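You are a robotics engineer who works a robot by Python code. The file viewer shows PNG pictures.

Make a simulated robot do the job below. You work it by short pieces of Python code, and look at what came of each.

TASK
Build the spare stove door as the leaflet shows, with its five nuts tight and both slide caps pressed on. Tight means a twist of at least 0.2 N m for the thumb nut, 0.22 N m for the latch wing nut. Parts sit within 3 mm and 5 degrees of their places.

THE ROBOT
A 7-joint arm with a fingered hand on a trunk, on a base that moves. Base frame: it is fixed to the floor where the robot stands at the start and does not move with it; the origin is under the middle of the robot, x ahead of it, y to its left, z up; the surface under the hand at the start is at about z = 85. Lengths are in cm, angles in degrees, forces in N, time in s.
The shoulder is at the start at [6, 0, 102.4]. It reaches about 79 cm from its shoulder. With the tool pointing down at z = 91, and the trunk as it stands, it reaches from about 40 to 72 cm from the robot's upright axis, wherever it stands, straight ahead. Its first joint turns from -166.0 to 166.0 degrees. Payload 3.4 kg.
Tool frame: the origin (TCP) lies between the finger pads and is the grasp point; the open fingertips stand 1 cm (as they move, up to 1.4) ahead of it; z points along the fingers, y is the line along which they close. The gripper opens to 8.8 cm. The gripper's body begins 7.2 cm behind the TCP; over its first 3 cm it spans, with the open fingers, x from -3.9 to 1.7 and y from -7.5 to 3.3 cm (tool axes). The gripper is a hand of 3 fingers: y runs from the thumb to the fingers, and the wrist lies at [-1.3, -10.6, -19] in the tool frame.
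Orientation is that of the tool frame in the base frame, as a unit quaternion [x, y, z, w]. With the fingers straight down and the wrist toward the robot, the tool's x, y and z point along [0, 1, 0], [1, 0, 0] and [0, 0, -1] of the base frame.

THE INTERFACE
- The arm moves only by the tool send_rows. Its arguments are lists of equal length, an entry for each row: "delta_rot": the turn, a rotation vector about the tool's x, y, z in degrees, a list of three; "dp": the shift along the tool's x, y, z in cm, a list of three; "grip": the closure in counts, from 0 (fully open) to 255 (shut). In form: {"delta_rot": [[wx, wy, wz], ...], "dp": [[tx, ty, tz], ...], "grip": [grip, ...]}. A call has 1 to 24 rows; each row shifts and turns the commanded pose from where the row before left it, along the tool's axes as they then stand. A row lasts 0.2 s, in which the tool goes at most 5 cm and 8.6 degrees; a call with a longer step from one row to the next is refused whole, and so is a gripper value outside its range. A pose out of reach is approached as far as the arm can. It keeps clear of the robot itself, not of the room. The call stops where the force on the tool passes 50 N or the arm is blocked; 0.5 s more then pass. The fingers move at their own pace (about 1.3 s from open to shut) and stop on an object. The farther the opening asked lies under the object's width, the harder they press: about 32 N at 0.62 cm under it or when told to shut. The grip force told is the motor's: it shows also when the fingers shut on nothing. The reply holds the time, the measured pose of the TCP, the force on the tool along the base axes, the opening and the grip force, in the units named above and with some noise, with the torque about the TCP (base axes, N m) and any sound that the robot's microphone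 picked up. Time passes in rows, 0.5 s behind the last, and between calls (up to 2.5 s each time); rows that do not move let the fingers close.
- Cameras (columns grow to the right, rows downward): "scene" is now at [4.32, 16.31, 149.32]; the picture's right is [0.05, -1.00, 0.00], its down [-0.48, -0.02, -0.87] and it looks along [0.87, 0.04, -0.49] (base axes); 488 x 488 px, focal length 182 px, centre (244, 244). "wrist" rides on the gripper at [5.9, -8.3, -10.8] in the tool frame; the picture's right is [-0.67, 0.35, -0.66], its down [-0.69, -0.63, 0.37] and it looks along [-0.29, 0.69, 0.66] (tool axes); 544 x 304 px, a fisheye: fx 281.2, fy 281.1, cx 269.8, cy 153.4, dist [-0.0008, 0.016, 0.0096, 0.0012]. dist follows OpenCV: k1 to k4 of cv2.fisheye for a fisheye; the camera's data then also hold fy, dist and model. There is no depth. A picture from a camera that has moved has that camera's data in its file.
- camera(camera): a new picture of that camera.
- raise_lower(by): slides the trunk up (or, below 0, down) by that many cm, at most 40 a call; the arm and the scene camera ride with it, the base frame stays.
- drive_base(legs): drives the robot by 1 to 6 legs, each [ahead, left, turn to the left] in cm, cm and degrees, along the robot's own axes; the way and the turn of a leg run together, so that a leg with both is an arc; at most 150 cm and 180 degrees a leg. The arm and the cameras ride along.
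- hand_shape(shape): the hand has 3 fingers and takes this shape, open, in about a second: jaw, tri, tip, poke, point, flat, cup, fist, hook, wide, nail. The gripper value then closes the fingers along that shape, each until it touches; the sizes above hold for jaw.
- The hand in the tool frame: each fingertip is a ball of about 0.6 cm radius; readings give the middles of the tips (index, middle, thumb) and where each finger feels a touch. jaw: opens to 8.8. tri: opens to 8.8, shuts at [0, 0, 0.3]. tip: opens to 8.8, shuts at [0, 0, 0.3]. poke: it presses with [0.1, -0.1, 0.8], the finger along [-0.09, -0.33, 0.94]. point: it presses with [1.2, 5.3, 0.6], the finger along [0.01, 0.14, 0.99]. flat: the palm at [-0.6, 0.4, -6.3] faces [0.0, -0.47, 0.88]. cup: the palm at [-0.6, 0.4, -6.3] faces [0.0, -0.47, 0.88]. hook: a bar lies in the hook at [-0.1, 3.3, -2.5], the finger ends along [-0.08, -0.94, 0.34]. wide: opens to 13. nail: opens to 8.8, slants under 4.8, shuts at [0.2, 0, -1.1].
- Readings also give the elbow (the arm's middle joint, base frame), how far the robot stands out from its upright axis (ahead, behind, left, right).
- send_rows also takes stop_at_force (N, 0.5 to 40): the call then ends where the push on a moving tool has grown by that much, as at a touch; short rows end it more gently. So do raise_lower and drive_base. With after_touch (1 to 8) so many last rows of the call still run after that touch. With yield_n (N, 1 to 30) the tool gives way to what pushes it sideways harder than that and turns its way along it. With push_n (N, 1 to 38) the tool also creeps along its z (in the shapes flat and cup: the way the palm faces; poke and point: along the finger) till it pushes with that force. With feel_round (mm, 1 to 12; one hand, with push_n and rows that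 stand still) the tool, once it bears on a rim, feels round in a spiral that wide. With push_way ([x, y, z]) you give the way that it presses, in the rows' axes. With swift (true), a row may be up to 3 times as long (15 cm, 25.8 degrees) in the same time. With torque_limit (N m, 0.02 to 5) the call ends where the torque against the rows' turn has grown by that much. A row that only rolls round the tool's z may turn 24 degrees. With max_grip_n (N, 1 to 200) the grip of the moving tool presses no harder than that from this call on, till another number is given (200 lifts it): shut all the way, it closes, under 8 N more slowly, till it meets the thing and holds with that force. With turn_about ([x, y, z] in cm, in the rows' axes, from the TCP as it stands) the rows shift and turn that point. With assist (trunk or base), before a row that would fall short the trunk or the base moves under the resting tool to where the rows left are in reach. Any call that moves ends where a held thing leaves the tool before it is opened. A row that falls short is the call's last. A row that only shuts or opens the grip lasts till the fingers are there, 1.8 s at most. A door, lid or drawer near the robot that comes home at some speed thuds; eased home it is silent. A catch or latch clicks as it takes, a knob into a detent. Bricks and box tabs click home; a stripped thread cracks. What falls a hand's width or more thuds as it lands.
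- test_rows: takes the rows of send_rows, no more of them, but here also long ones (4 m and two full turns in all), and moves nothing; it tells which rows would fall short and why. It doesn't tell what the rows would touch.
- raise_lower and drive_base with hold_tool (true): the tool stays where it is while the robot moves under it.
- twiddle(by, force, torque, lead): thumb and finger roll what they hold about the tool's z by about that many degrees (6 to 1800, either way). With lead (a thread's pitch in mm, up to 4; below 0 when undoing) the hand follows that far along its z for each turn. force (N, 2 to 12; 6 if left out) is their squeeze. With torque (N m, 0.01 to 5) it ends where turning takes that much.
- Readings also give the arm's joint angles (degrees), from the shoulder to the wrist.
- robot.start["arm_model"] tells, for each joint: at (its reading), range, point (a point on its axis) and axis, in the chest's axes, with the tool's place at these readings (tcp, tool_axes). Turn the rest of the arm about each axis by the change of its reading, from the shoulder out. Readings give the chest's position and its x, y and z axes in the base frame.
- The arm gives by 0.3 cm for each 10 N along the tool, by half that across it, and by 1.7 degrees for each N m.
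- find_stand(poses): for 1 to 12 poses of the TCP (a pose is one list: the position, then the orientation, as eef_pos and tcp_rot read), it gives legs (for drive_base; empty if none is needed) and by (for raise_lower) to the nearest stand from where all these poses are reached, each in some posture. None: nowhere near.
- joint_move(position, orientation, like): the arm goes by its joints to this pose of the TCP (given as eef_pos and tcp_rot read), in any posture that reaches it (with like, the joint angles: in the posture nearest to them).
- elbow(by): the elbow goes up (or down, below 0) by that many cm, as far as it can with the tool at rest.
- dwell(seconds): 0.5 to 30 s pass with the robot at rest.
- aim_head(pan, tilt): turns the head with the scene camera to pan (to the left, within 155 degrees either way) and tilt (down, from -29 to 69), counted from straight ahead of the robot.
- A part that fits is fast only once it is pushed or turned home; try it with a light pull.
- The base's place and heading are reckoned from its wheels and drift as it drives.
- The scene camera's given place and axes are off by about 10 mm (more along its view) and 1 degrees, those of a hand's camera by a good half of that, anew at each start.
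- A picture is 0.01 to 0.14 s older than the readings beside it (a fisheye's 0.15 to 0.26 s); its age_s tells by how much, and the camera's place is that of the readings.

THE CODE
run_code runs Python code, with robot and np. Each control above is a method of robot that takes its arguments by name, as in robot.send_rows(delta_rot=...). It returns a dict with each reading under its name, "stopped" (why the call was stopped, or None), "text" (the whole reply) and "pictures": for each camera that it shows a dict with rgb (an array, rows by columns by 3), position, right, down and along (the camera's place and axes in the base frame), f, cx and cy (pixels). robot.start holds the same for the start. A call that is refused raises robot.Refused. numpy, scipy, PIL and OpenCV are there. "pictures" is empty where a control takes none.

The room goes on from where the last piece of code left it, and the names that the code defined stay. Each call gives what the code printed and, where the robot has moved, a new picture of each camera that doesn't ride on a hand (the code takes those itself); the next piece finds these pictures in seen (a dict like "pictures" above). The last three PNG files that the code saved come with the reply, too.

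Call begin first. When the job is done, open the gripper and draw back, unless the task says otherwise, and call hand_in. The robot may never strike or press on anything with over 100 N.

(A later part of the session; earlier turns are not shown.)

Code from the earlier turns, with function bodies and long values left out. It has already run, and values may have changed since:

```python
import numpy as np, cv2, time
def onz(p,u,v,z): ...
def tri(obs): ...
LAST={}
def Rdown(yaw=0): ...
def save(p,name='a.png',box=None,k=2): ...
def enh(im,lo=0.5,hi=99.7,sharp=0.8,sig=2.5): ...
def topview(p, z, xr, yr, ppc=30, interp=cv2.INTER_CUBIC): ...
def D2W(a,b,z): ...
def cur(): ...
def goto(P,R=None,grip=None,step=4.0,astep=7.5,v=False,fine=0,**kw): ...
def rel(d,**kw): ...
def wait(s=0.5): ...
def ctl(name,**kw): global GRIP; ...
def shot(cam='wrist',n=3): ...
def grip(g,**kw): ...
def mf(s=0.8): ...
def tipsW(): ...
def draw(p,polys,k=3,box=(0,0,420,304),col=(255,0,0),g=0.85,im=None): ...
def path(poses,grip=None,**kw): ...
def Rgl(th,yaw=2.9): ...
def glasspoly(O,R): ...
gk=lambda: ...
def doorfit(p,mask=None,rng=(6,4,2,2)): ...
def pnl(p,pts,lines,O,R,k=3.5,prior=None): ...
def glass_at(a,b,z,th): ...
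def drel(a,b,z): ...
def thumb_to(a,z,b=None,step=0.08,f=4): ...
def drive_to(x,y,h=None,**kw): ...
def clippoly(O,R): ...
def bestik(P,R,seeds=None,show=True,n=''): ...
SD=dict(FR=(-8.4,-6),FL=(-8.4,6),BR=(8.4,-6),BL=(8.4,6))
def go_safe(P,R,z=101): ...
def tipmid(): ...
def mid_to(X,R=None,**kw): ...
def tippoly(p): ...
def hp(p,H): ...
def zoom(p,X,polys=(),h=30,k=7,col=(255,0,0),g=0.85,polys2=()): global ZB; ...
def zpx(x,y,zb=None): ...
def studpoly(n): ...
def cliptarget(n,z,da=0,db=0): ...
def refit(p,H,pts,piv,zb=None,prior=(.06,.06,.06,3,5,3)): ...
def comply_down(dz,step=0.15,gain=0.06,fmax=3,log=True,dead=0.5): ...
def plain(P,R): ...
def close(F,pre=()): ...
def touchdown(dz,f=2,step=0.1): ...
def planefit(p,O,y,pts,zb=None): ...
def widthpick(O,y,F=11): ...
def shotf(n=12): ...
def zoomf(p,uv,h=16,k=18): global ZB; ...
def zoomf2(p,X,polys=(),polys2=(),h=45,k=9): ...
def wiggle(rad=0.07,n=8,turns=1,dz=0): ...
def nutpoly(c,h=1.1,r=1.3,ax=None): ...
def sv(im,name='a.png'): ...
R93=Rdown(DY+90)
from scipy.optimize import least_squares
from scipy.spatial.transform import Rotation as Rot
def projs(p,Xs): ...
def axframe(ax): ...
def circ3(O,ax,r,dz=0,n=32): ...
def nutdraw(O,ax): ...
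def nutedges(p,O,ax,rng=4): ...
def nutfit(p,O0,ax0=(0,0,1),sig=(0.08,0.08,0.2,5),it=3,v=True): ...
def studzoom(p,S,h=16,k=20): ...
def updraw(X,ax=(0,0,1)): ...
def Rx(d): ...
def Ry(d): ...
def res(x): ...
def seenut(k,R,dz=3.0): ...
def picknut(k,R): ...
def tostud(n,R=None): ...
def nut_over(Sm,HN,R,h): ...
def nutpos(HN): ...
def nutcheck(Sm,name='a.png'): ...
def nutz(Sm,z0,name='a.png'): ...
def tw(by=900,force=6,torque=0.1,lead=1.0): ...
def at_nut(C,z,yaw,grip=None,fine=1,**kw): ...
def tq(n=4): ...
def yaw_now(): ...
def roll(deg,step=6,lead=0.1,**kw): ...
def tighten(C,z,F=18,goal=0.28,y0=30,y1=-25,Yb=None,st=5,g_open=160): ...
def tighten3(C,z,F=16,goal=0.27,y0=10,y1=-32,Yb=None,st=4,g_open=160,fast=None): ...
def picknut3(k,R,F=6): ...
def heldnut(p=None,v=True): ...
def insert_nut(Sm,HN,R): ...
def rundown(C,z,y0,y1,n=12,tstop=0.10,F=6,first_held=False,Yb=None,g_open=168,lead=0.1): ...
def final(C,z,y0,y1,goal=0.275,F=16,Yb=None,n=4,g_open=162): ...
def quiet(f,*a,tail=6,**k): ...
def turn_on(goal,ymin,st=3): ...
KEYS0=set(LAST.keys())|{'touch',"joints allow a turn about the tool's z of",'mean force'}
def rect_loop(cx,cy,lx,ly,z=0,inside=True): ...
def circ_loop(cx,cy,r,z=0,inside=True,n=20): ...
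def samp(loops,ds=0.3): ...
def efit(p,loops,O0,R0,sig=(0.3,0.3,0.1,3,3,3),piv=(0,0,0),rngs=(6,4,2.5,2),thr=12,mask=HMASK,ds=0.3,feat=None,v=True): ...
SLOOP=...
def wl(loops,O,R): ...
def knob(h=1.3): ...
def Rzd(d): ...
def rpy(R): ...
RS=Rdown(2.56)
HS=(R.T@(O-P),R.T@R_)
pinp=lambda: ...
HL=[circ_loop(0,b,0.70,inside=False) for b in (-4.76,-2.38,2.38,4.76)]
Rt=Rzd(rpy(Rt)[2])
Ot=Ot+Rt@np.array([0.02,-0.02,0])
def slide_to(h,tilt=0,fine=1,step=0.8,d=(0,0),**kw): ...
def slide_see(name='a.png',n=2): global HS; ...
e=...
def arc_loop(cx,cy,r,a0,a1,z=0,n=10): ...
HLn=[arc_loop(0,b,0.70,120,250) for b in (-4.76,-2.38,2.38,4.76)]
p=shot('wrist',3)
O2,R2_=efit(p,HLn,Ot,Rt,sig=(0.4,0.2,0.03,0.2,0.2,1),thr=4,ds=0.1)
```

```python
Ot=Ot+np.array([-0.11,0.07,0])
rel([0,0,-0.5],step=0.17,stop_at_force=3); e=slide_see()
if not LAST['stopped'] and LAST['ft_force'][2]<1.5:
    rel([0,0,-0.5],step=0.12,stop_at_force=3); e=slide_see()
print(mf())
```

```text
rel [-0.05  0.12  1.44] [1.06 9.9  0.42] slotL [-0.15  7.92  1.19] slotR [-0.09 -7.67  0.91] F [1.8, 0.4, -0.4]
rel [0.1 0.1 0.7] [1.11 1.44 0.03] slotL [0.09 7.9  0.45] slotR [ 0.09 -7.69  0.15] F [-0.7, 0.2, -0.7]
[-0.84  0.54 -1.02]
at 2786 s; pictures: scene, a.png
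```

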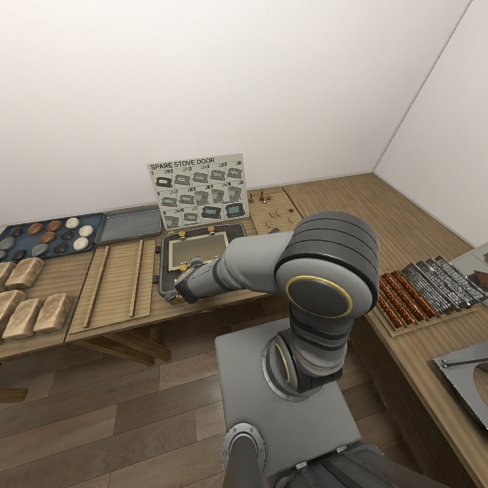

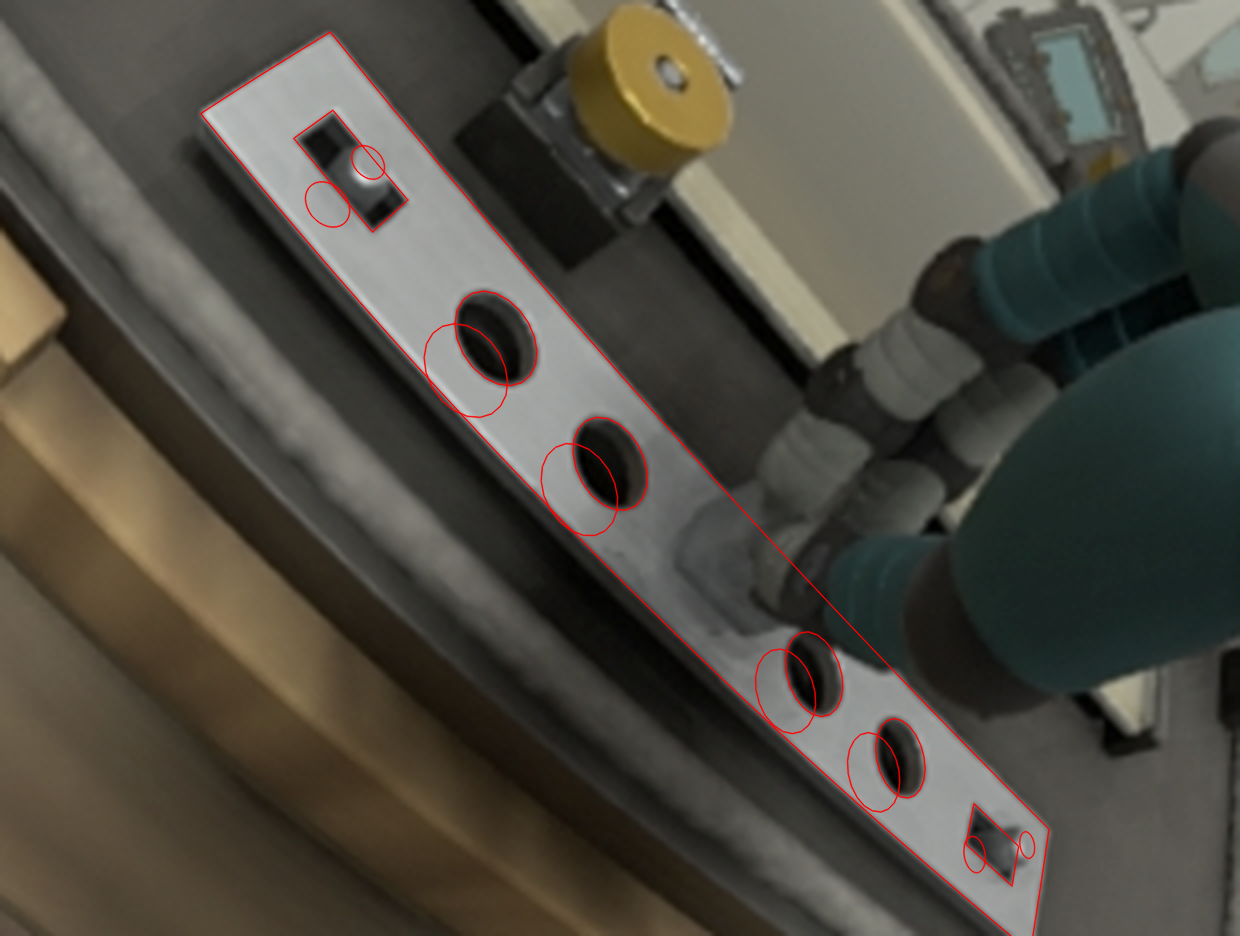

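```python
rel([-0.05,-0.05,-0.15],step=0.1)
r=touchdown(0.5,2.0,0.08); e=slide_see(); print(mf())
grip(215); wait(0.5); grip(185); wait(0.5)
rel([0,0,4],step=1)
goto(np.array([57.5,34.1,97.5]),RS,step=1.5,astep=4,fine=1); wait(0.6)
p=shotf(6)
O,R_=efit(p,SLOOP,Ot+[0,0,0.4],Rt,sig=(0.3,0.3,0.2,3,3,3)); print(O,rpy(R_))
save(p,'b.png')
sv(topview(p,92.0,(54,61),(23,45.5),ppc=55))
```

```text
goto eef_pos=[57.21, 34.2, 93.93] tcp_rot=[0.683, 0.725, 0.025, 0.085] ft_force=[-0.1, -0.2, -0.8] torque=[0.0, 0.0, -0.01] finger_gap=0.65 finger_force=10.2 STOP: stopped in row 5: the force on the tool changed by as much as was asked; the commanded pose now lies on the row's line, as far along as the tool got touch: [[0.82, 0.63, 0.82], [-0.42, 0.63, 0.95], [-0.47, -0.83, 0.8]] | joints allow a turn about the tool's z of: [180.0, -30.0] | stopped in row 5: the force on the tool changed by as much as was asked; the commanded pose now lies on the row's line, as far along as the tool got
rel [ 0.03 -0.02  0.28] [ 0.05 -0.21  0.08] slotL [ 0.02  7.78 -0.12] slotR [ 0.05 -7.82 -0.13] F [-0.1, -0.2, -0.8]
[-0.61 -0.12 -1.65]
efit d [ 0.12 -0.09 -0.04  0.14 -0.43 -0.12] n 180 of 252 med 0.01 mad 0.07
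[57.194 34.149 91.912] [ 0.14 -0.43  2.67]
at 2796 s; pictures: scene, b.png, a.png
```

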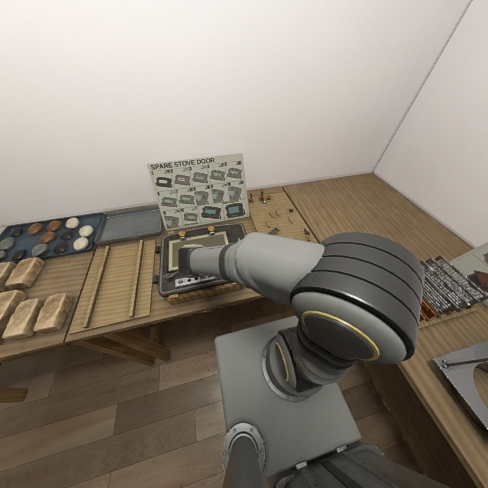

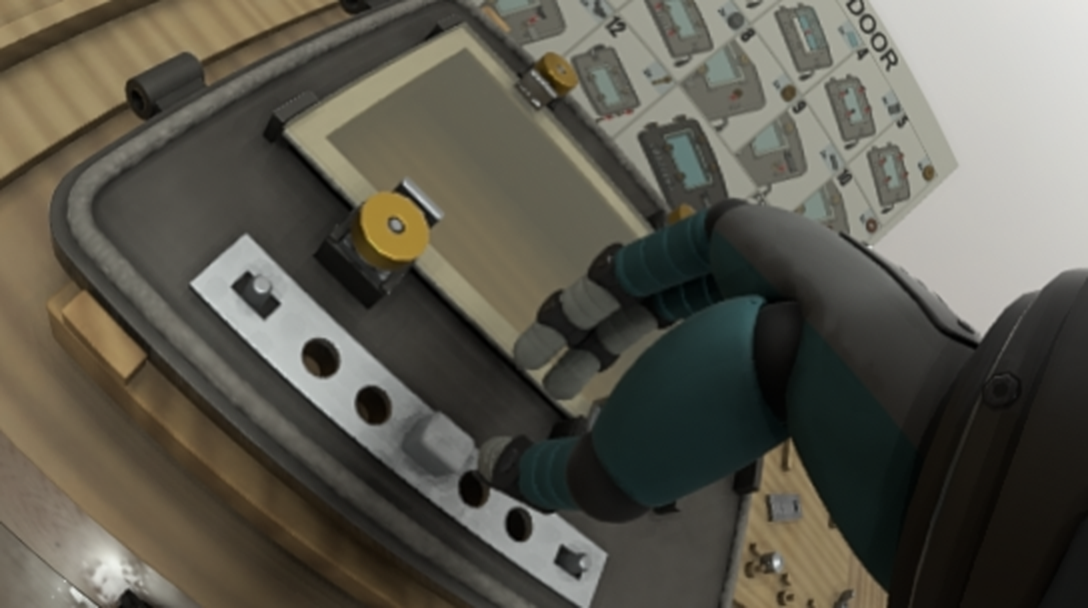

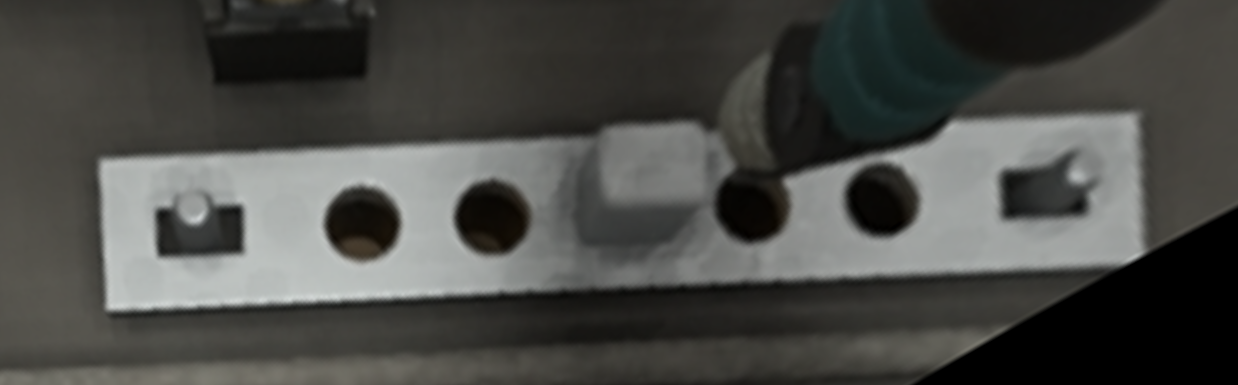

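```python
rel([0,0,7])
plain(np.array([72,2,104.]),Rdown(-10))
K1=np.array([72.3,2.0,87.4])
KV=[]
for yw in (-10,35,-50):
    goto(K1+[0,0,3.2],Rdown(yw),grip=150,fine=1); wait(0.6); KV.append(shotf(6))
ims=[];zbs=[]
for q in KV:
    ims.append(zoom(q,K1-[0,0,0.6],[circ3(K1,[0,0,1],0.45),circ3(K1,[0,0,1],0.85,-1.4)],h=26,k=8)); zbs.append(ZB)
sv(np.hstack(ims)); print(zbs); save(KV[0],'b.png')
```

```text
jm eef_pos=[72.01, 2.03, 104.08] tcp_rot=[0.766, 0.643, -0.001, -0.002] ft_force=[0.5, 0.4, -1.0] torque=[0.02, -0.03, 0.0] finger_gap=2.3 finger_force=0.0   
[20.0, 7.9, 0.8, 107.6, 8.0, 28.1, -12.2]
[(np.int64(202), np.int64(191), 8), (np.int64(202), np.int64(191), 8), (np.int64(202), np.int64(191), 8)]
at 2811 s; pictures: scene, a.png, b.png
```

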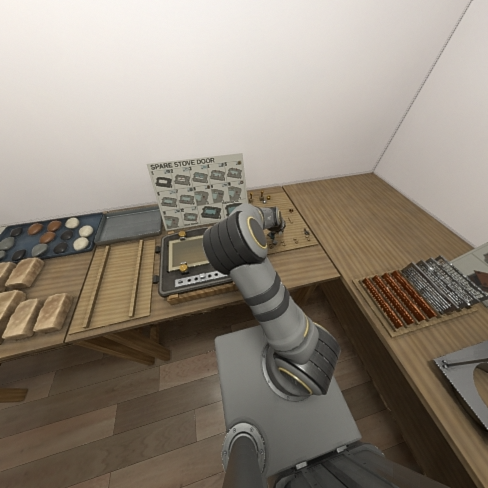

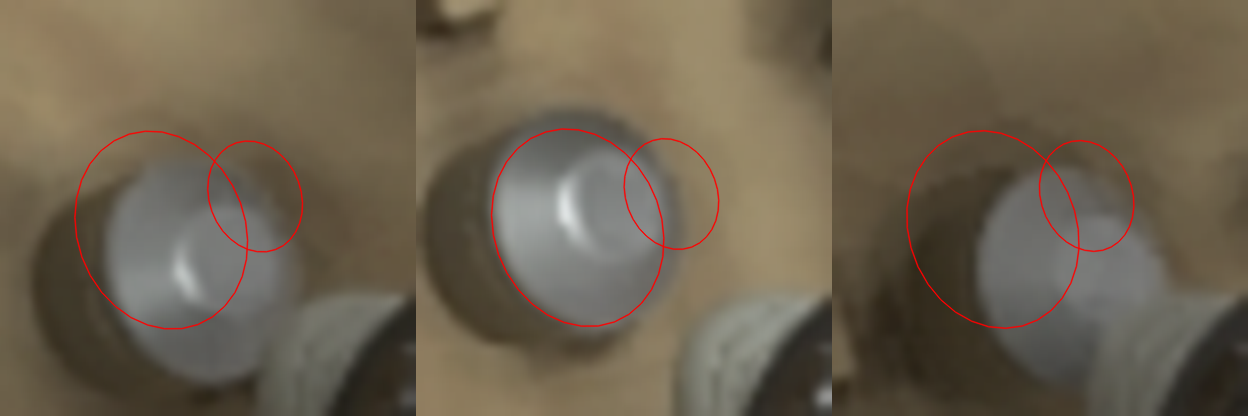

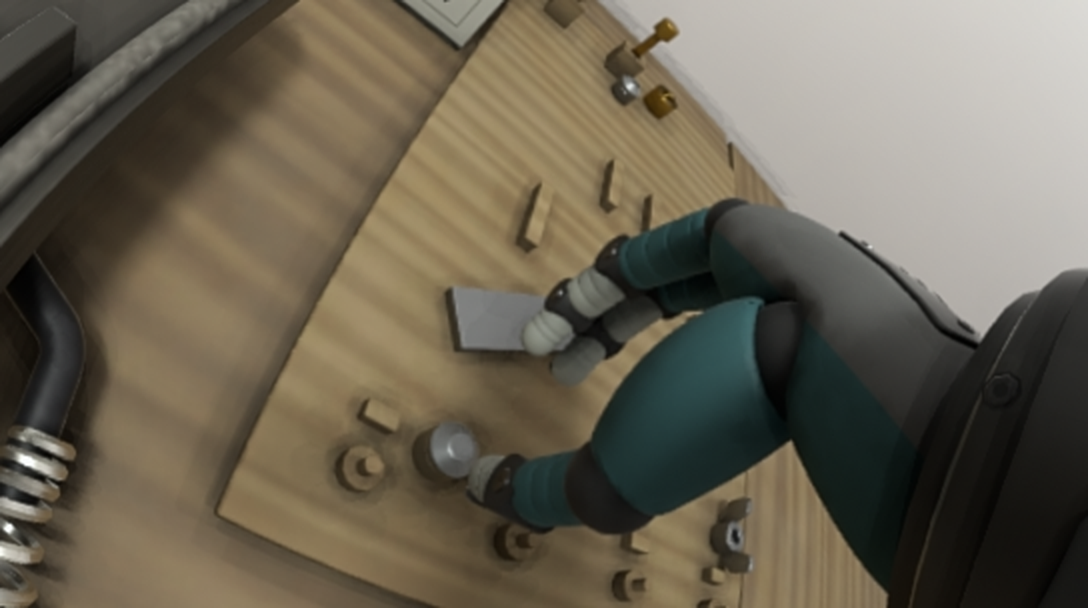

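```python
X,e=tri([(KV[0],*zpx(228,257,zbs[0])),(KV[1],*zpx(616-416,207,zbs[1])),(KV[2],*zpx(1112-832,270,zbs[2]))]); print(X,e)
K1=X.copy()
CAP=dict(rt=0.45,r=0.93,h1=0.42,h=1.5)
def capdraw(O,ax=(0,0,1)): return [circ3(O,ax,CAP['rt']),circ3(O,ax,CAP['r'],-CAP['h1']),circ3(O,ax,CAP['r'],-CAP['h'])]
ims=[zoom(q,K1-[0,0,0.7],capdraw(K1),h=26,k=8) for q in KV]
sv(np.hstack(ims))
```

```text
[71.678  2.054 87.487] [[0.5, 0.2], [-0.2, -0.2], [-0.3, -0.0]]
at 2811 s; pictures: a.png
```

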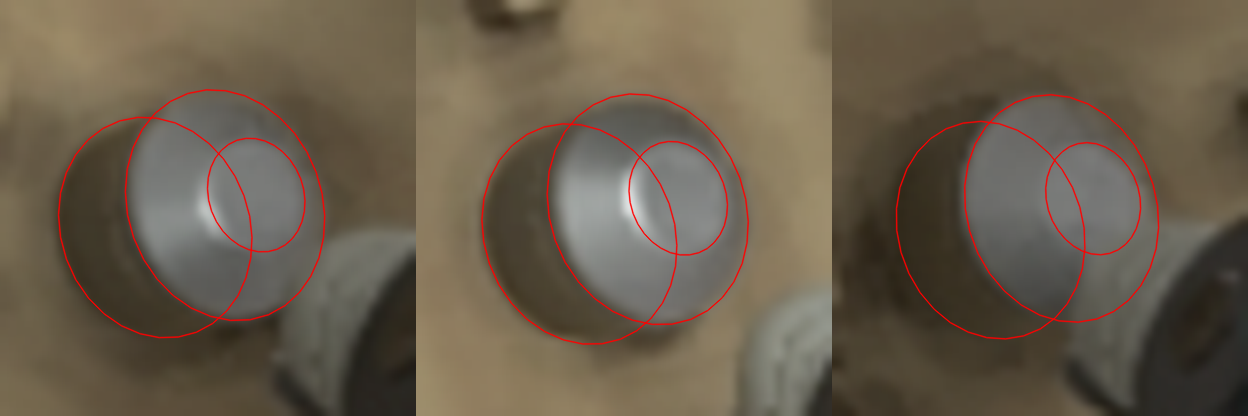

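```python
CAP['r']=0.91
RK=Rdown(-10)
rel([0,0,3])
goto(K1+[0,0,3.5],RK,grip=182,fine=1)
TMc=np.array([0,0.05,0.31])
goto(np.array([K1[0],K1[1],86.85])-RK@TMc,RK,fine=2,step=0.8); wait(0.5); print(tipsW(),mf())
close(4)
P,R=cur(); HK=(R.T@(K1-P),R.T@np.array([0,0,1.]))
rel([0,0,1.0],step=0.5); rel([0,0,3],step=1.5); wait(0.5)
print('gap',LAST['finger_gap'],LAST['finger_force'],LAST['fingertips'])
rel([0,0,13],step=3)
PIN=np.array([56.85,41.96,92.7])
plain(np.array([59,41,104.5]),R93)
goto(PIN+R93@np.array([-1.8,1.0,0])+[0,0,3.4],R93,fine=1,step=2.5); wait(0.6)
p=shotf(8); P,R=cur(); O=P+R@HK[0]; ax=R@HK[1]
def pinzoom(p,S,h=16,k=20):
    im=zoom(p,S-[0,0,0.2],[circ3(S,[0,0,1],0.25),circ3(S,[0,0,1],0.35,-0.1),circ3(S,[0,0,1],0.35,-0.75)],h=h,k=k); zb=ZB
    return im,zb
im1,zb=pinzoom(p,PIN); im2=zoom(p,O-ax*0.6,capdraw(O,ax),h=32,k=10,polys2=tippoly(p)); zb2=ZB
sv(np.hstack([im1,im2])); print(zb,zb2,LAST['finger_gap'])
```

```text
[[73.49  2.42 86.93]
 [73.35  1.09 86.79]
 [69.67  2.4  86.94]] [-0.22 -0.13 -0.2 ]
 eef_pos=[71.56, 2.14, 87.18] tcp_rot=[0.767, 0.642, 0.002, 0.0] ft_force=[-0.3, 0.6, 0.4] torque=[0.0, -0.03, -0.04] finger_gap=1.27 finger_force=3.6   mean force: [-0.1, -0.11, 0.21] | touch: [[0.49, 0.57, 0.26], [-0.55, 0.55, 0.31], [0.18, -1.03, 0.16]]
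gap 1.23 3.8 [[0.74, 1.06, 0.34], [-0.85, 1.05, 0.32], [0.06, -1.5, 0.15]]
jm eef_pos=[59.02, 40.99, 104.54] tcp_rot=[-0.024, 1.0, -0.001, 0.001] ft_force=[-0.8, 0.6, -0.4] torque=[0.02, 0.01, -0.01] finger_gap=1.08 finger_force=4.5   touch: [[0.47, 0.62, 0.43], [-0.63, 0.58, 0.31], [0.0, -1.03, 0.32]]
[-13.3, 12.3, 12.2, 101.5, 37.9, 55.6, -83.9]
(np.int64(186), np.int64(194), 20) (np.int64(231), np.int64(172), 10) 1.08
at 2831 s; pictures: scene, a.png
```

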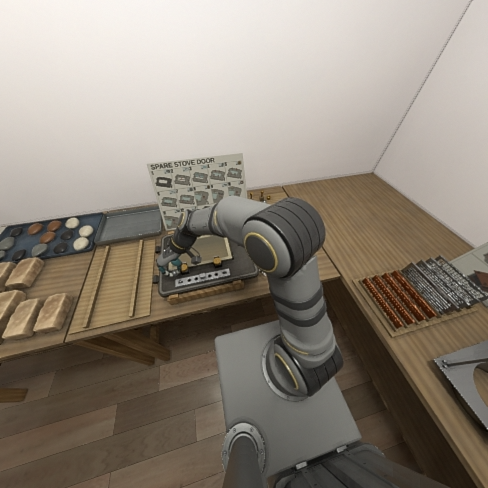

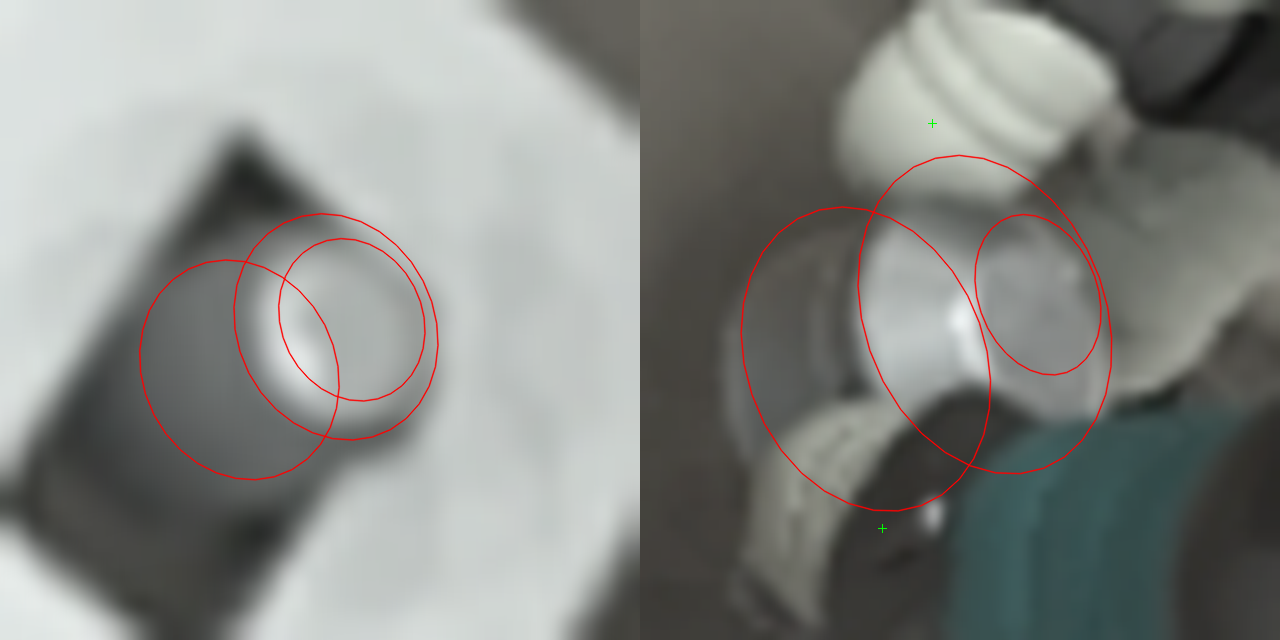

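```python
def roundfit(p,O0,ax0,picks,zb,sig=(0.1,0.1,0.1,5),piv=0.7,off=0):
    O0=np.array(O0,float);u0,v0,w0=axframe(ax0)
    uv=[np.array(zpx(x-off,y,zb)) for x,y,_,_ in picks]
    def un(x):
        ax=w0+u0*np.radians(x[3])+v0*np.radians(x[4]); ax/=np.linalg.norm(ax); return O0-w0*piv+x[:3]+ax*piv,ax
    def res(x):
        O,ax=un(x); out=[]
        for q,(_,_,r,dz) in zip(uv,picks):
            if r==0: out+=list((projs(p,[O+ax*dz])[0]-q)/0.5)
            else:
                c=projs(p,circ3(O,ax,r,dz,48)); a,b=c[:-1],c[1:]; d=b-a
                t=np.clip(((q-a)*d).sum(1)/(d*d).sum(1),0,1); dd=np.linalg.norm(a+t[:,None]*d-q,axis=1); j=dd.argmin()
                out.append(dd[j]*np.sign(d[j,0]*(q-a[j])[1]-d[j,1]*(q-a[j])[0])/0.5)
        return np.r_[out,x[:3]/np.array(sig[:3]),x[3:]/sig[3]]
    s=least_squares(res,np.zeros(5)); print('roundfit',s.x.round(2),'res',(s.fun[:-5]*0.5).round(1))
    return un(s.x)
r_,h1,h=CAP['r'],-CAP['h1'],-CAP['h']
O0=P+R@np.array([-0.04,-0.12,HK[0][2]])
O,ax=roundfit(p,O0,[0,0,1],[(1040,325,0,0),(856,320,r_,h1),(870,230,r_,h1),(878,395,r_,h1),(722,350,r_,h),(745,275,r_,h),(800,232,r_,h),(742,450,r_,h)],zb2,sig=(0.05,0.04,0.1,8),off=640)
print(O,ax); HK=(R.T@(O-P),R.T@ax); print(HK)
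sv(zoom(p,O-ax*0.6,capdraw(O,ax),h=32,k=12))
PINm=onz(p,*zpx(352,322,zb),92.7); print(PINm)
```

```text
roundfit [-0.01 -0.02 -0.03  4.55  4.06] res [-0.6 -0.1  0.2  0.3 -0.2  0.2 -0.2  0.1  0.4]
[58.69  42.975 96.386] [0.079 0.07  0.994]
(array([-0.086, -0.091, -0.289]), array([-0.083,  0.066, -0.994]))
[56.856 41.953 92.7  ]
at 2831 s; pictures: a.png
```

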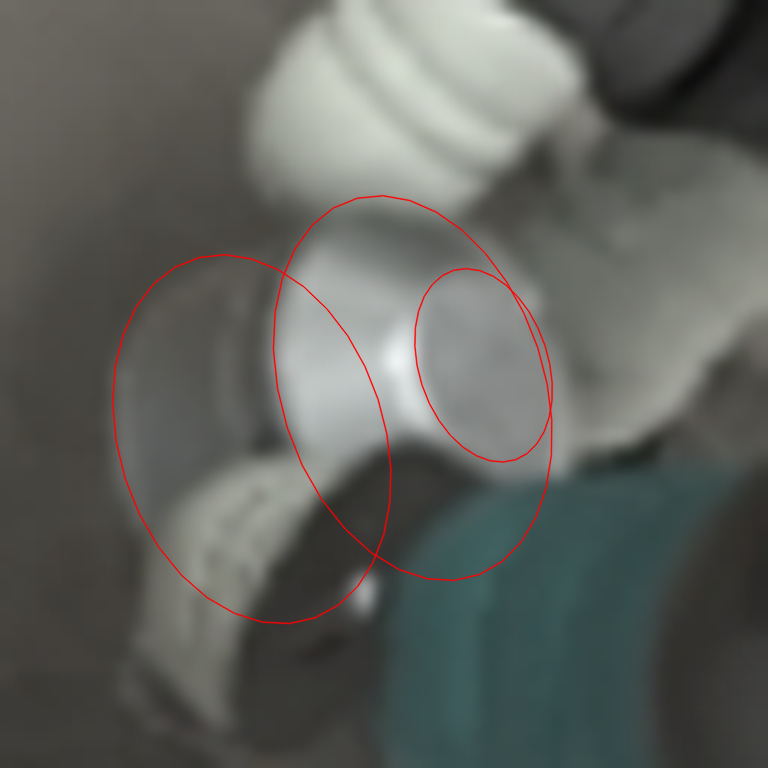

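```python
def level_R(R,axH):
    a=R@axH; v=np.cross(a,[0,0,1.]); s=np.linalg.norm(v)
    return Rot.from_rotvec(v/s*np.arcsin(s)).as_matrix()@R if s>1e-6 else R
def over(X,H,hb,R,h,fine=2,step=1.0):
    goto(X+[0,0,h]-R@(H[0]-H[1]*hb),R,fine=fine,step=step,astep=3)
def botpos(H,hb):
    P,R=cur(); return P+R@(H[0]-H[1]*hb)
Rc=level_R(R93,HK[1])
over(PINm,HK,1.5,Rc,1.2,fine=1); over(PINm,HK,1.5,Rc,0.3); wait(0.5)
p=shotf(4); P,R=cur(); O=P+R@HK[0]; ax=R@HK[1]
sv(zoom(p,O-ax*1.0,capdraw(O,ax)+[circ3(PINm,[0,0,1],0.35,-0.1),circ3(PINm,[0,0,1],0.35,-0.75)],h=36,k=10),'b.png')
print(botpos(HK,1.5)-PINm,LAST['finger_gap'],LAST.get('touch'))
```

```text
[-0.004  0.004  0.295] 1.3 [[0.45, 0.57, 0.3], [-0.55, 0.57, 0.3], [-0.02, -1.1, 0.21]]
at 2837 s; pictures: scene, b.png
```

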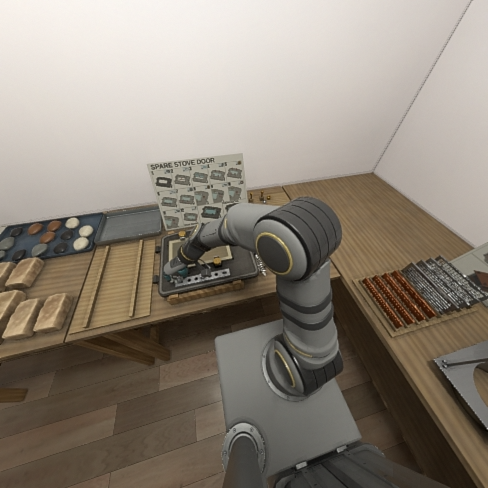

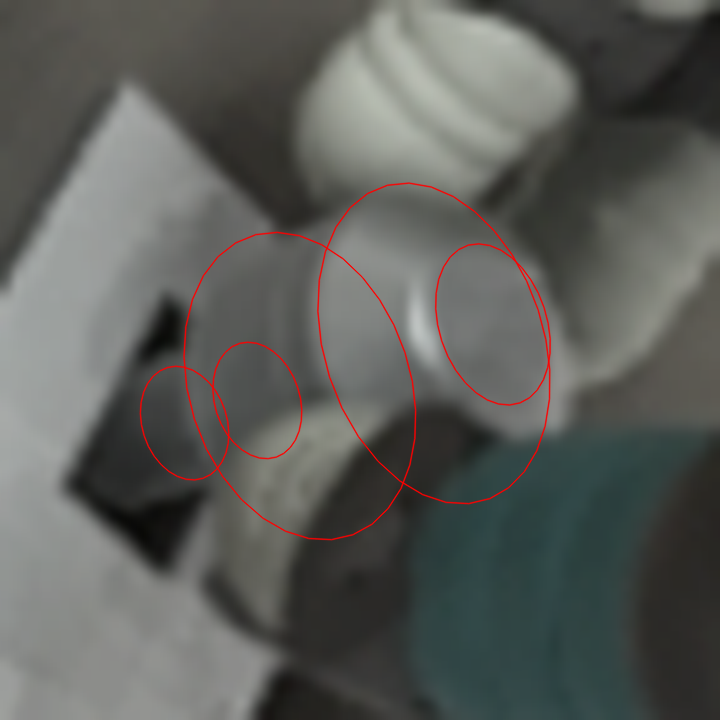

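```python
comply_down(0.9,step=0.1,fmax=1.8)
print(botpos(HK,1.5)-PINm,mf(),LAST['finger_gap'])
def capsee(name='a.png'):
    p=shotf(4); P,R=cur(); O=P+R@HK[0]; ax=R@HK[1]
    sv(zoom(p,O-ax*1.0,capdraw(O,ax)+[circ3(PINm,[0,0,1],0.35,-0.1),circ3(PINm,[0,0,1],0.35,-0.75)],h=36,k=10),name); return p
p=capsee()
```

```text
[56.79 42.06 94.21] [ 0.11  0.37 -0.12]
[56.79 42.06 94.1 ] [-0.41  0.19 -0.05]
[56.8  42.06 94.  ] [0.64 1.07 0.38]
[56.85 42.13 93.91] [-0.21  0.12 -0.16]
[56.85 42.13 93.82] [0.57 0.87 0.08]
[56.88 42.17 93.72] [-1.28 -0.24 -0.14]
[56.81 42.16 93.72] [-0.28 -0.27  0.15]
[56.81 42.16 93.62] [-0.5   0.25  0.37]
[56.81 42.16 93.53] [ 0.23 -0.95  2.04]
[ 0.021  0.097 -0.38 ] [ 0.28 -0.96  2.54] 0.66
at 2847 s; pictures: scene, a.png
```

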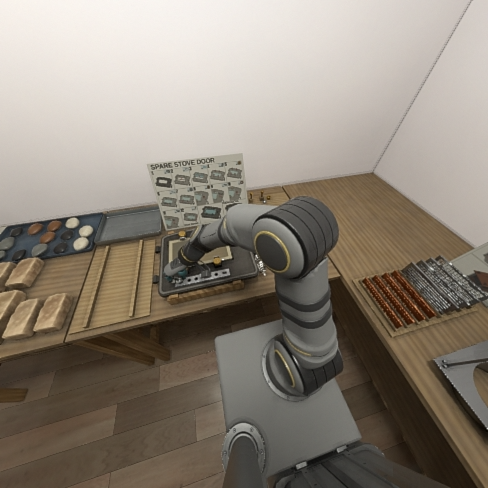

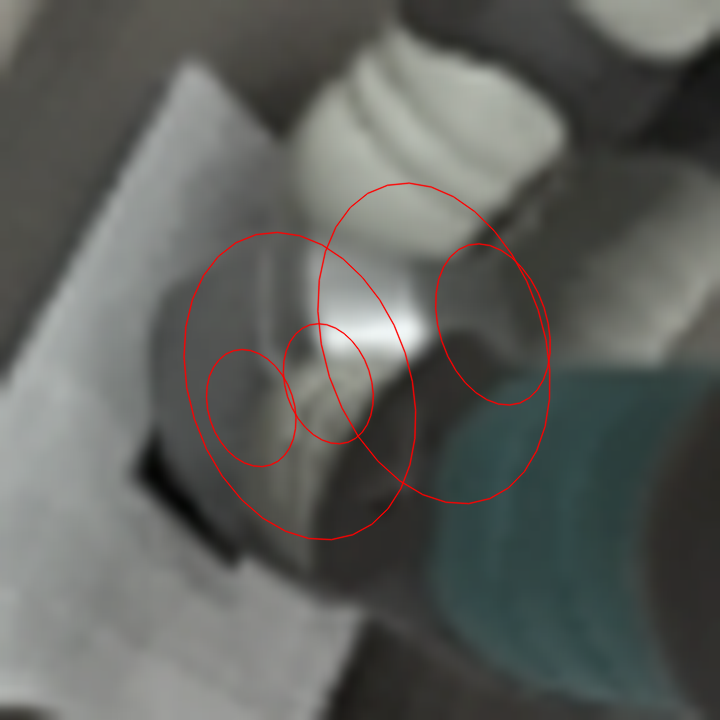

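```python
grip(180); wait(0.5)
rel([0,0,1.5],step=0.7)
goto(PINm+R93@np.array([-1.8,1.0,0])+[0,0,3.4],R93,fine=1,step=1.5); wait(0.6)
p=shotf(8)
Oc=np.array([PINm[0],PINm[1],93.6])
im=zoom(p,Oc-[0,0,0.9],capdraw(Oc),h=28,k=11); zb=ZB
sv(np.hstack([enh(zoom(p,Oc-[0,0,0.9],[],h=28,k=11)),im])); print(zb)
```

```text
(np.int64(175), np.int64(181), 11)
at 2853 s; pictures: scene, a.png
```

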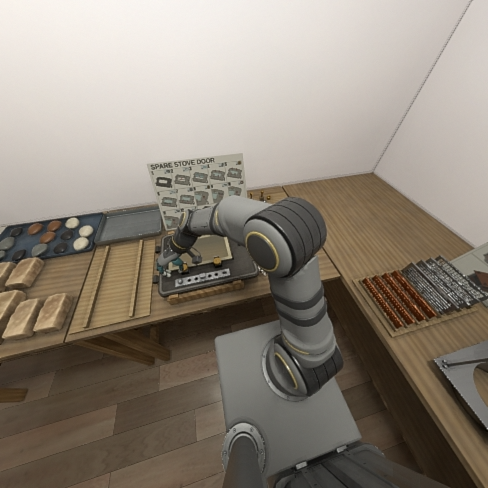

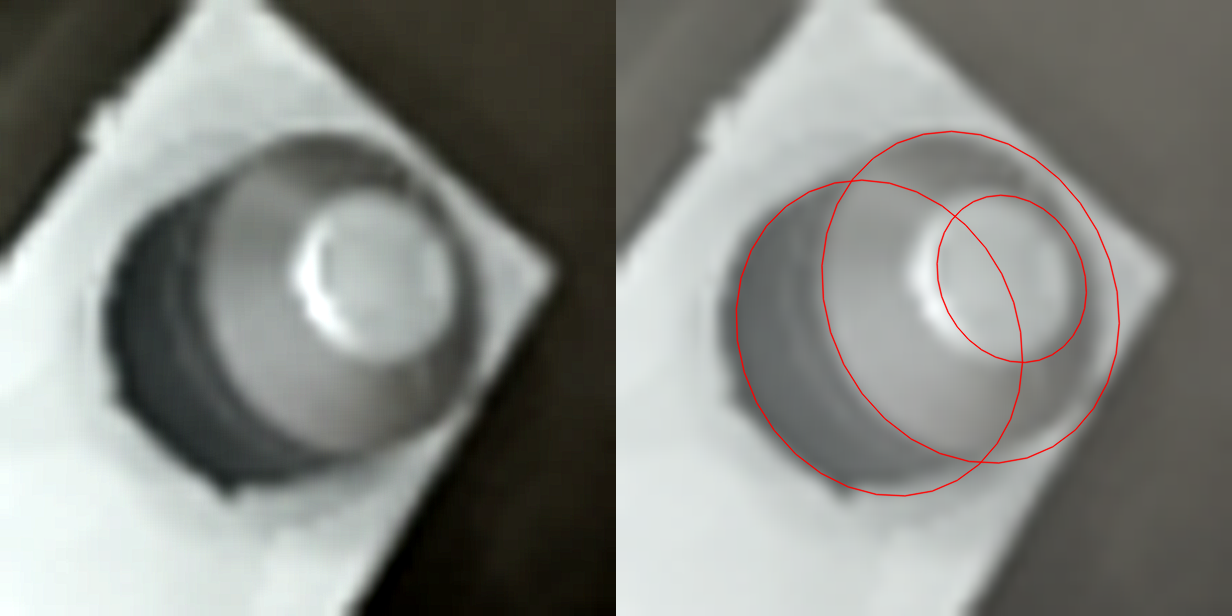

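```python
rel([0,0,5])
ctl('hand_shape',shape='poke'); wait(0.5); print(LAST['fingertips'],LAST['finger_gap'])
fd=np.array([-0.09,-0.33,0.94]); fd/=np.linalg.norm(fd)
Rp=level_R(R93,-fd); print(Rp@fd)
ft=np.array(LAST['fingertips'][0]); print(ft)
CT=np.array([PINm[0],PINm[1],93.5])
goto(CT+[0,0,3.0]-Rp@ft,Rp,fine=1,step=2)
goto(CT+[0,0,1.2]-Rp@ft,Rp,fine=2,step=1); wait(0.5)
p=shot(); save(p,'b.png'); print(tipsW())
sv(zoom(p,CT,capdraw(CT),h=40,k=9,polys2=tippoly(p)))
```

```text
[[0.17, -0.16, 0.15], [-0.84, -0.29, -3.97], [0.55, -0.34, -3.34]] 0.0
[ 0. -0. -1.]
[ 0.17 -0.16  0.15]
[[56.8  41.83 94.76]
 [58.31 40.57 98.46]
 [56.91 40.63 98.09]]
at 2862 s; pictures: scene, b.png, a.png
```

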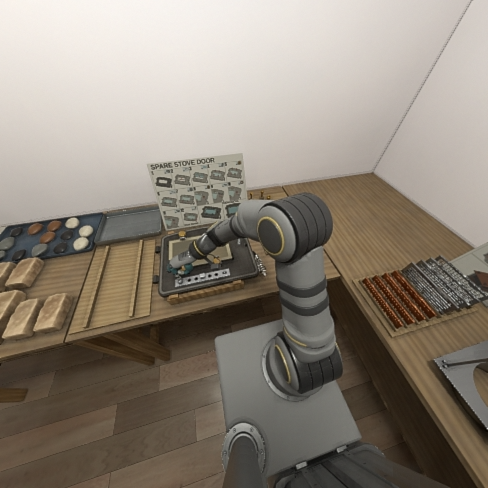

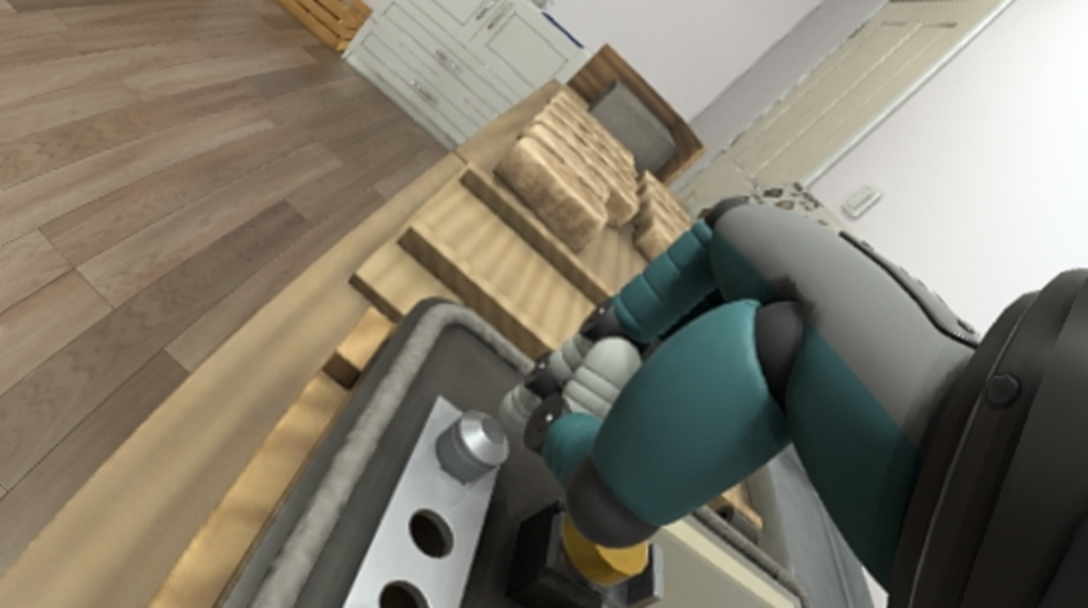

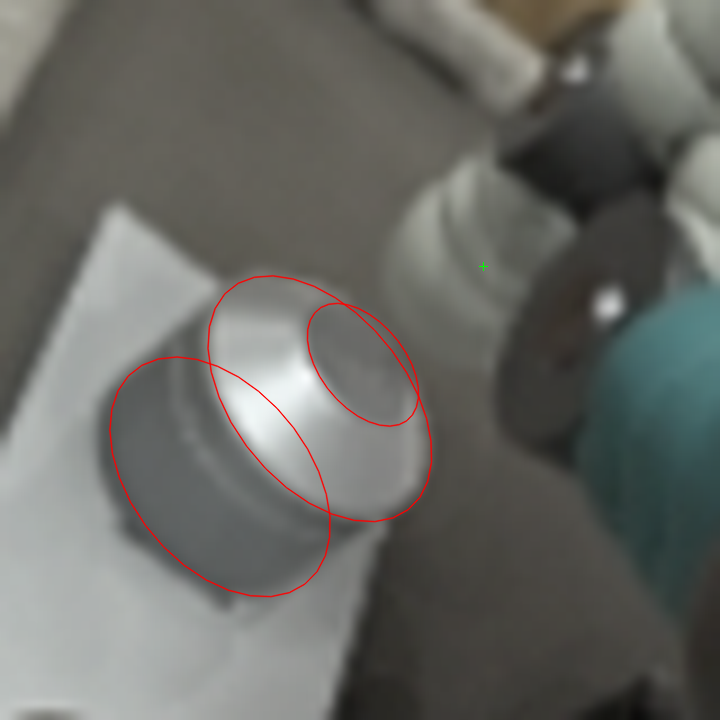

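```python
def press(Fmax,step=0.1,n=25):
    for i in range(n):
        rel([0,0,-step],step=step)
        f=LAST['ft_force']; tw_=tipsW()[0]
        ex={k:LAST[k] for k in LAST if k not in KEYS0}
        print(np.round(cur()[0][2],2),tw_.round(2),f,LAST['fingertips'][0],ex or '',LAST['stopped'] or '')
        if f[2]>Fmax or np.hypot(f[0],f[1])>0.5*f[2]+4 or LAST['stopped']: break
d=CT-tipsW()[0]; rel([d[0],d[1],-0.35],step=0.3)
press(24)
print(LAST['text'])
p=shot(); sv(zoom(p,CT,capdraw(CT),h=40,k=9,polys2=tippoly(p)))
```

```text
94.45 [56.88 41.95 94.32] [-0.5, -0.4, -0.1] [0.25, -0.27, 0.07]  
94.34 [56.89 41.96 94.21] [0.1, -0.4, -0.6] [0.25, -0.27, 0.07]  
94.24 [56.89 41.96 94.11] [0.1, 0.0, 0.6] [0.25, -0.27, 0.07]  
94.14 [56.89 41.96 94.01] [1.0, 0.0, 1.0] [0.25, -0.27, 0.07]  
94.05 [56.91 42.41 93.81] [0.2, 0.8, 2.1] [0.2, 0.12, 0.31]  
93.96 [56.91 42.41 93.72] [0.7, -0.4, 3.2] [0.2, 0.12, 0.31]  
93.86 [56.91 42.41 93.62] [-0.1, -0.8, 6.1] [0.2, 0.12, 0.31]  
93.76 [56.91 42.41 93.52] [-0.5, -0.2, 6.8] [0.2, 0.12, 0.31]  
93.66 [56.91 42.41 93.42] [0.3, -0.2, 8.6] [0.2, 0.12, 0.31]  
93.56 [56.91 42.41 93.32] [-0.6, -1.5, 11.6] [0.2, 0.12, 0.31] {'heard': 'snap'} 
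93.46 [56.91 42.41 93.22] [-1.5, 0.0, 10.6] [0.2, 0.12, 0.31]  
93.36 [56.91 42.41 93.12] [0.9, 0.3, 13.7] [0.2, 0.12, 0.31]  
93.26 [56.97 42.5  93.06] [-0.4, -1.9, 15.9] [0.14, 0.22, 0.3]  
93.16 [57.03 42.45 92.93] [-0.9, -2.5, 15.4] [0.08, 0.16, 0.31]  
93.06 [57.03 42.45 92.83] [-1.4, -3.0, 19.1] [0.08, 0.16, 0.31]  
92.96 [57.03 42.63 92.81] [-0.4, -3.8, 22.3] [0.07, 0.35, 0.29]  
92.86 [57.03 42.63 92.71] [-0.1, -2.6, 22.6] [0.07, 0.35, 0.29]  
92.76 [57.03 42.63 92.61] [-1.6, -2.7, 25.1] [0.07, 0.35, 0.29]  
clock: 2874.5
eef_pos: [57.11, 42.05, 93.88]
tcp_rot: [-0.027, 0.984, 0.169, -0.046]
ft_force: [-1.6, -2.7, 25.1]
torque: [0.08, 0.05, 0.01]
finger_gap: 0.0
finger_force: 0.1
shape: poke
fingertips: [[0.07, 0.35, 0.29], [-0.84, -0.29, -3.97], [0.55, -0.3, -3.47]]
touch: [[0.12, 0.13, 0.56], -, -]
joint angles: [-4.8, 26.9, 14.8, 114.6, 71.5, 51.6, -125.1]
elbow: [40.7, 15.47, 129.97]
joints allow a turn about the tool's z of: [70.0, -160.0]
trunk travel left (down, up): [-55.4, 3.6]
robot x, y, heading: [20.49, 12.82, 3.2]
stands out: [46.2, 27.1, 30.4, 27.0]
chest position: [20.25, 12.45, 108.06]
chest axes: [[0.9987, 0.0504, 0.0018], [-0.0504, 0.9987, 0.0007], [-0.0018, -0.0008, 1.0]]
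head pan, tilt: [-15.1, 50.0]
at 2874 s; pictures: scene, a.png
```

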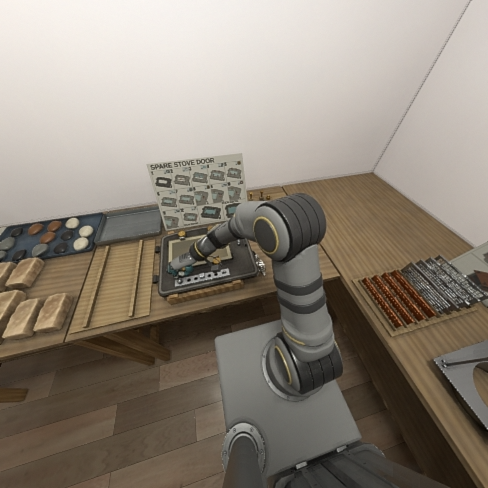

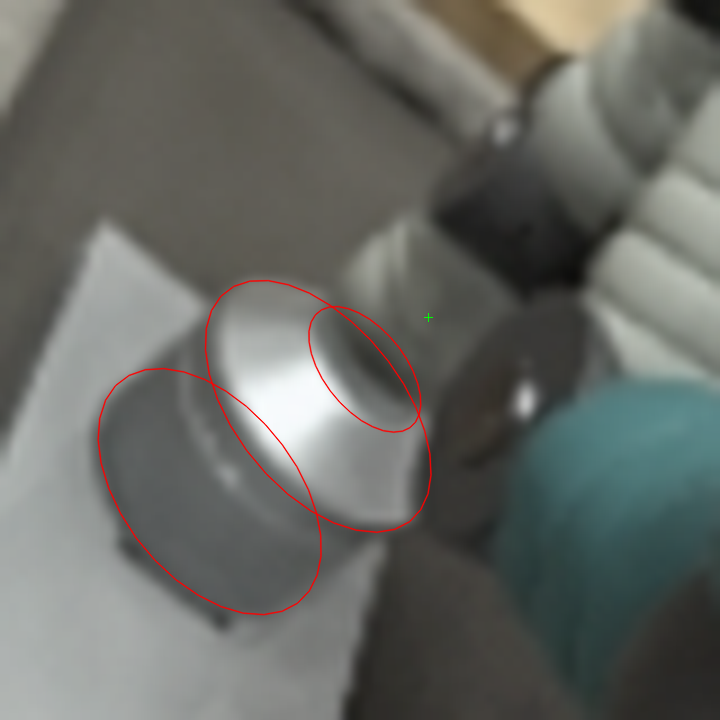

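```python
rel([0,0,2.0],step=0.5); wait(0.6); print(cur()[0],LAST['eef_pos'],mf())
p=shot(); sv(zoom(p,CT,capdraw(CT),h=40,k=9),'c.png')
rel([0,0,9])
ctl('hand_shape',shape='tip'); grip(170,max_grip_n=5)
plain(np.array([68,10,106.]),Rdown(-10))
drive_to(29.1,13.3)
print(LAST['robot x, y, heading'],LAST['chest position'])
RF=Rdown(-63)@Ry(35)
for X in ([102,-1.3,87.1],[105.3,-4.8,87.2]): bestik(np.array(X),RF)
plain(np.array([92,-1,102.]),RF)
FV=[]
for P_,R_ in [([98,-1.5,94],RF),([97,-3,94],Rdown(-20)@Ry(10)@Rx(10)),([95,0,94],Rdown(15)@Ry(10)@Rx(10))]:
    goto(np.array(P_,float),R_,fine=1,step=2.5); wait(0.6); FV.append(shotf(6))
save(FV[0],'a.png'); save(FV[1],'b.png')
```

```text
[57.121 42.231 94.778] [57.16, 42.24, 94.83] [0.1  0.02 0.18]
jm eef_pos=[68.02, 9.91, 105.94] tcp_rot=[0.766, 0.642, 0.001, 0.001] ft_force=[-0.5, 0.1, -0.3] torque=[0.01, 0.01, 0.02] finger_gap=2.87 finger_force=0.1   
[2.7, -5.0, -4.3, 118.4, -7.8, 29.9, 11.3]
base [29.17, 12.73, 3.0] None
[29.17, 12.73, 3.0] [28.93, 12.95, 107.99]
 [ 13.  64.  -2.  60. -50.  13. 109.] err 0.0 0.0 elbow [ 59.   9. 116.] wrist [ 87.   3. 102.]
 [ 13.  81. -17.  30.   3.  23.  67.] err 0.0 0.0 elbow [ 61.   8. 109.] wrist [ 90.  -1. 102.]
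jm eef_pos=[92.0, -1.14, 102.04] tcp_rot=[0.927, 0.224, 0.293, -0.07] ft_force=[0.5, -0.6, 0.4] torque=[-0.01, -0.02, 0.04] finger_gap=2.87 finger_force=0.0   
[-9.8, 29.8, -33.7, 95.0, 21.3, 11.6, 46.0]
goto eef_pos=[95.28, -0.52, 93.87] tcp_rot=[0.645, 0.754, -0.006, -0.122] ft_force=[-0.2, 0.2, 1.4] torque=[-0.03, 0.01, 0.0] finger_gap=2.87 finger_force=0.0   out of reach, approached as far as the arm can: row 5 (row 5: the arm is stretched; short by 0.5 cm and 7.0 degrees) | joints allow a turn about the tool's z of: [0.0, 0.0]
at 2897 s; pictures: scene, c.png, a.png, b.png
```

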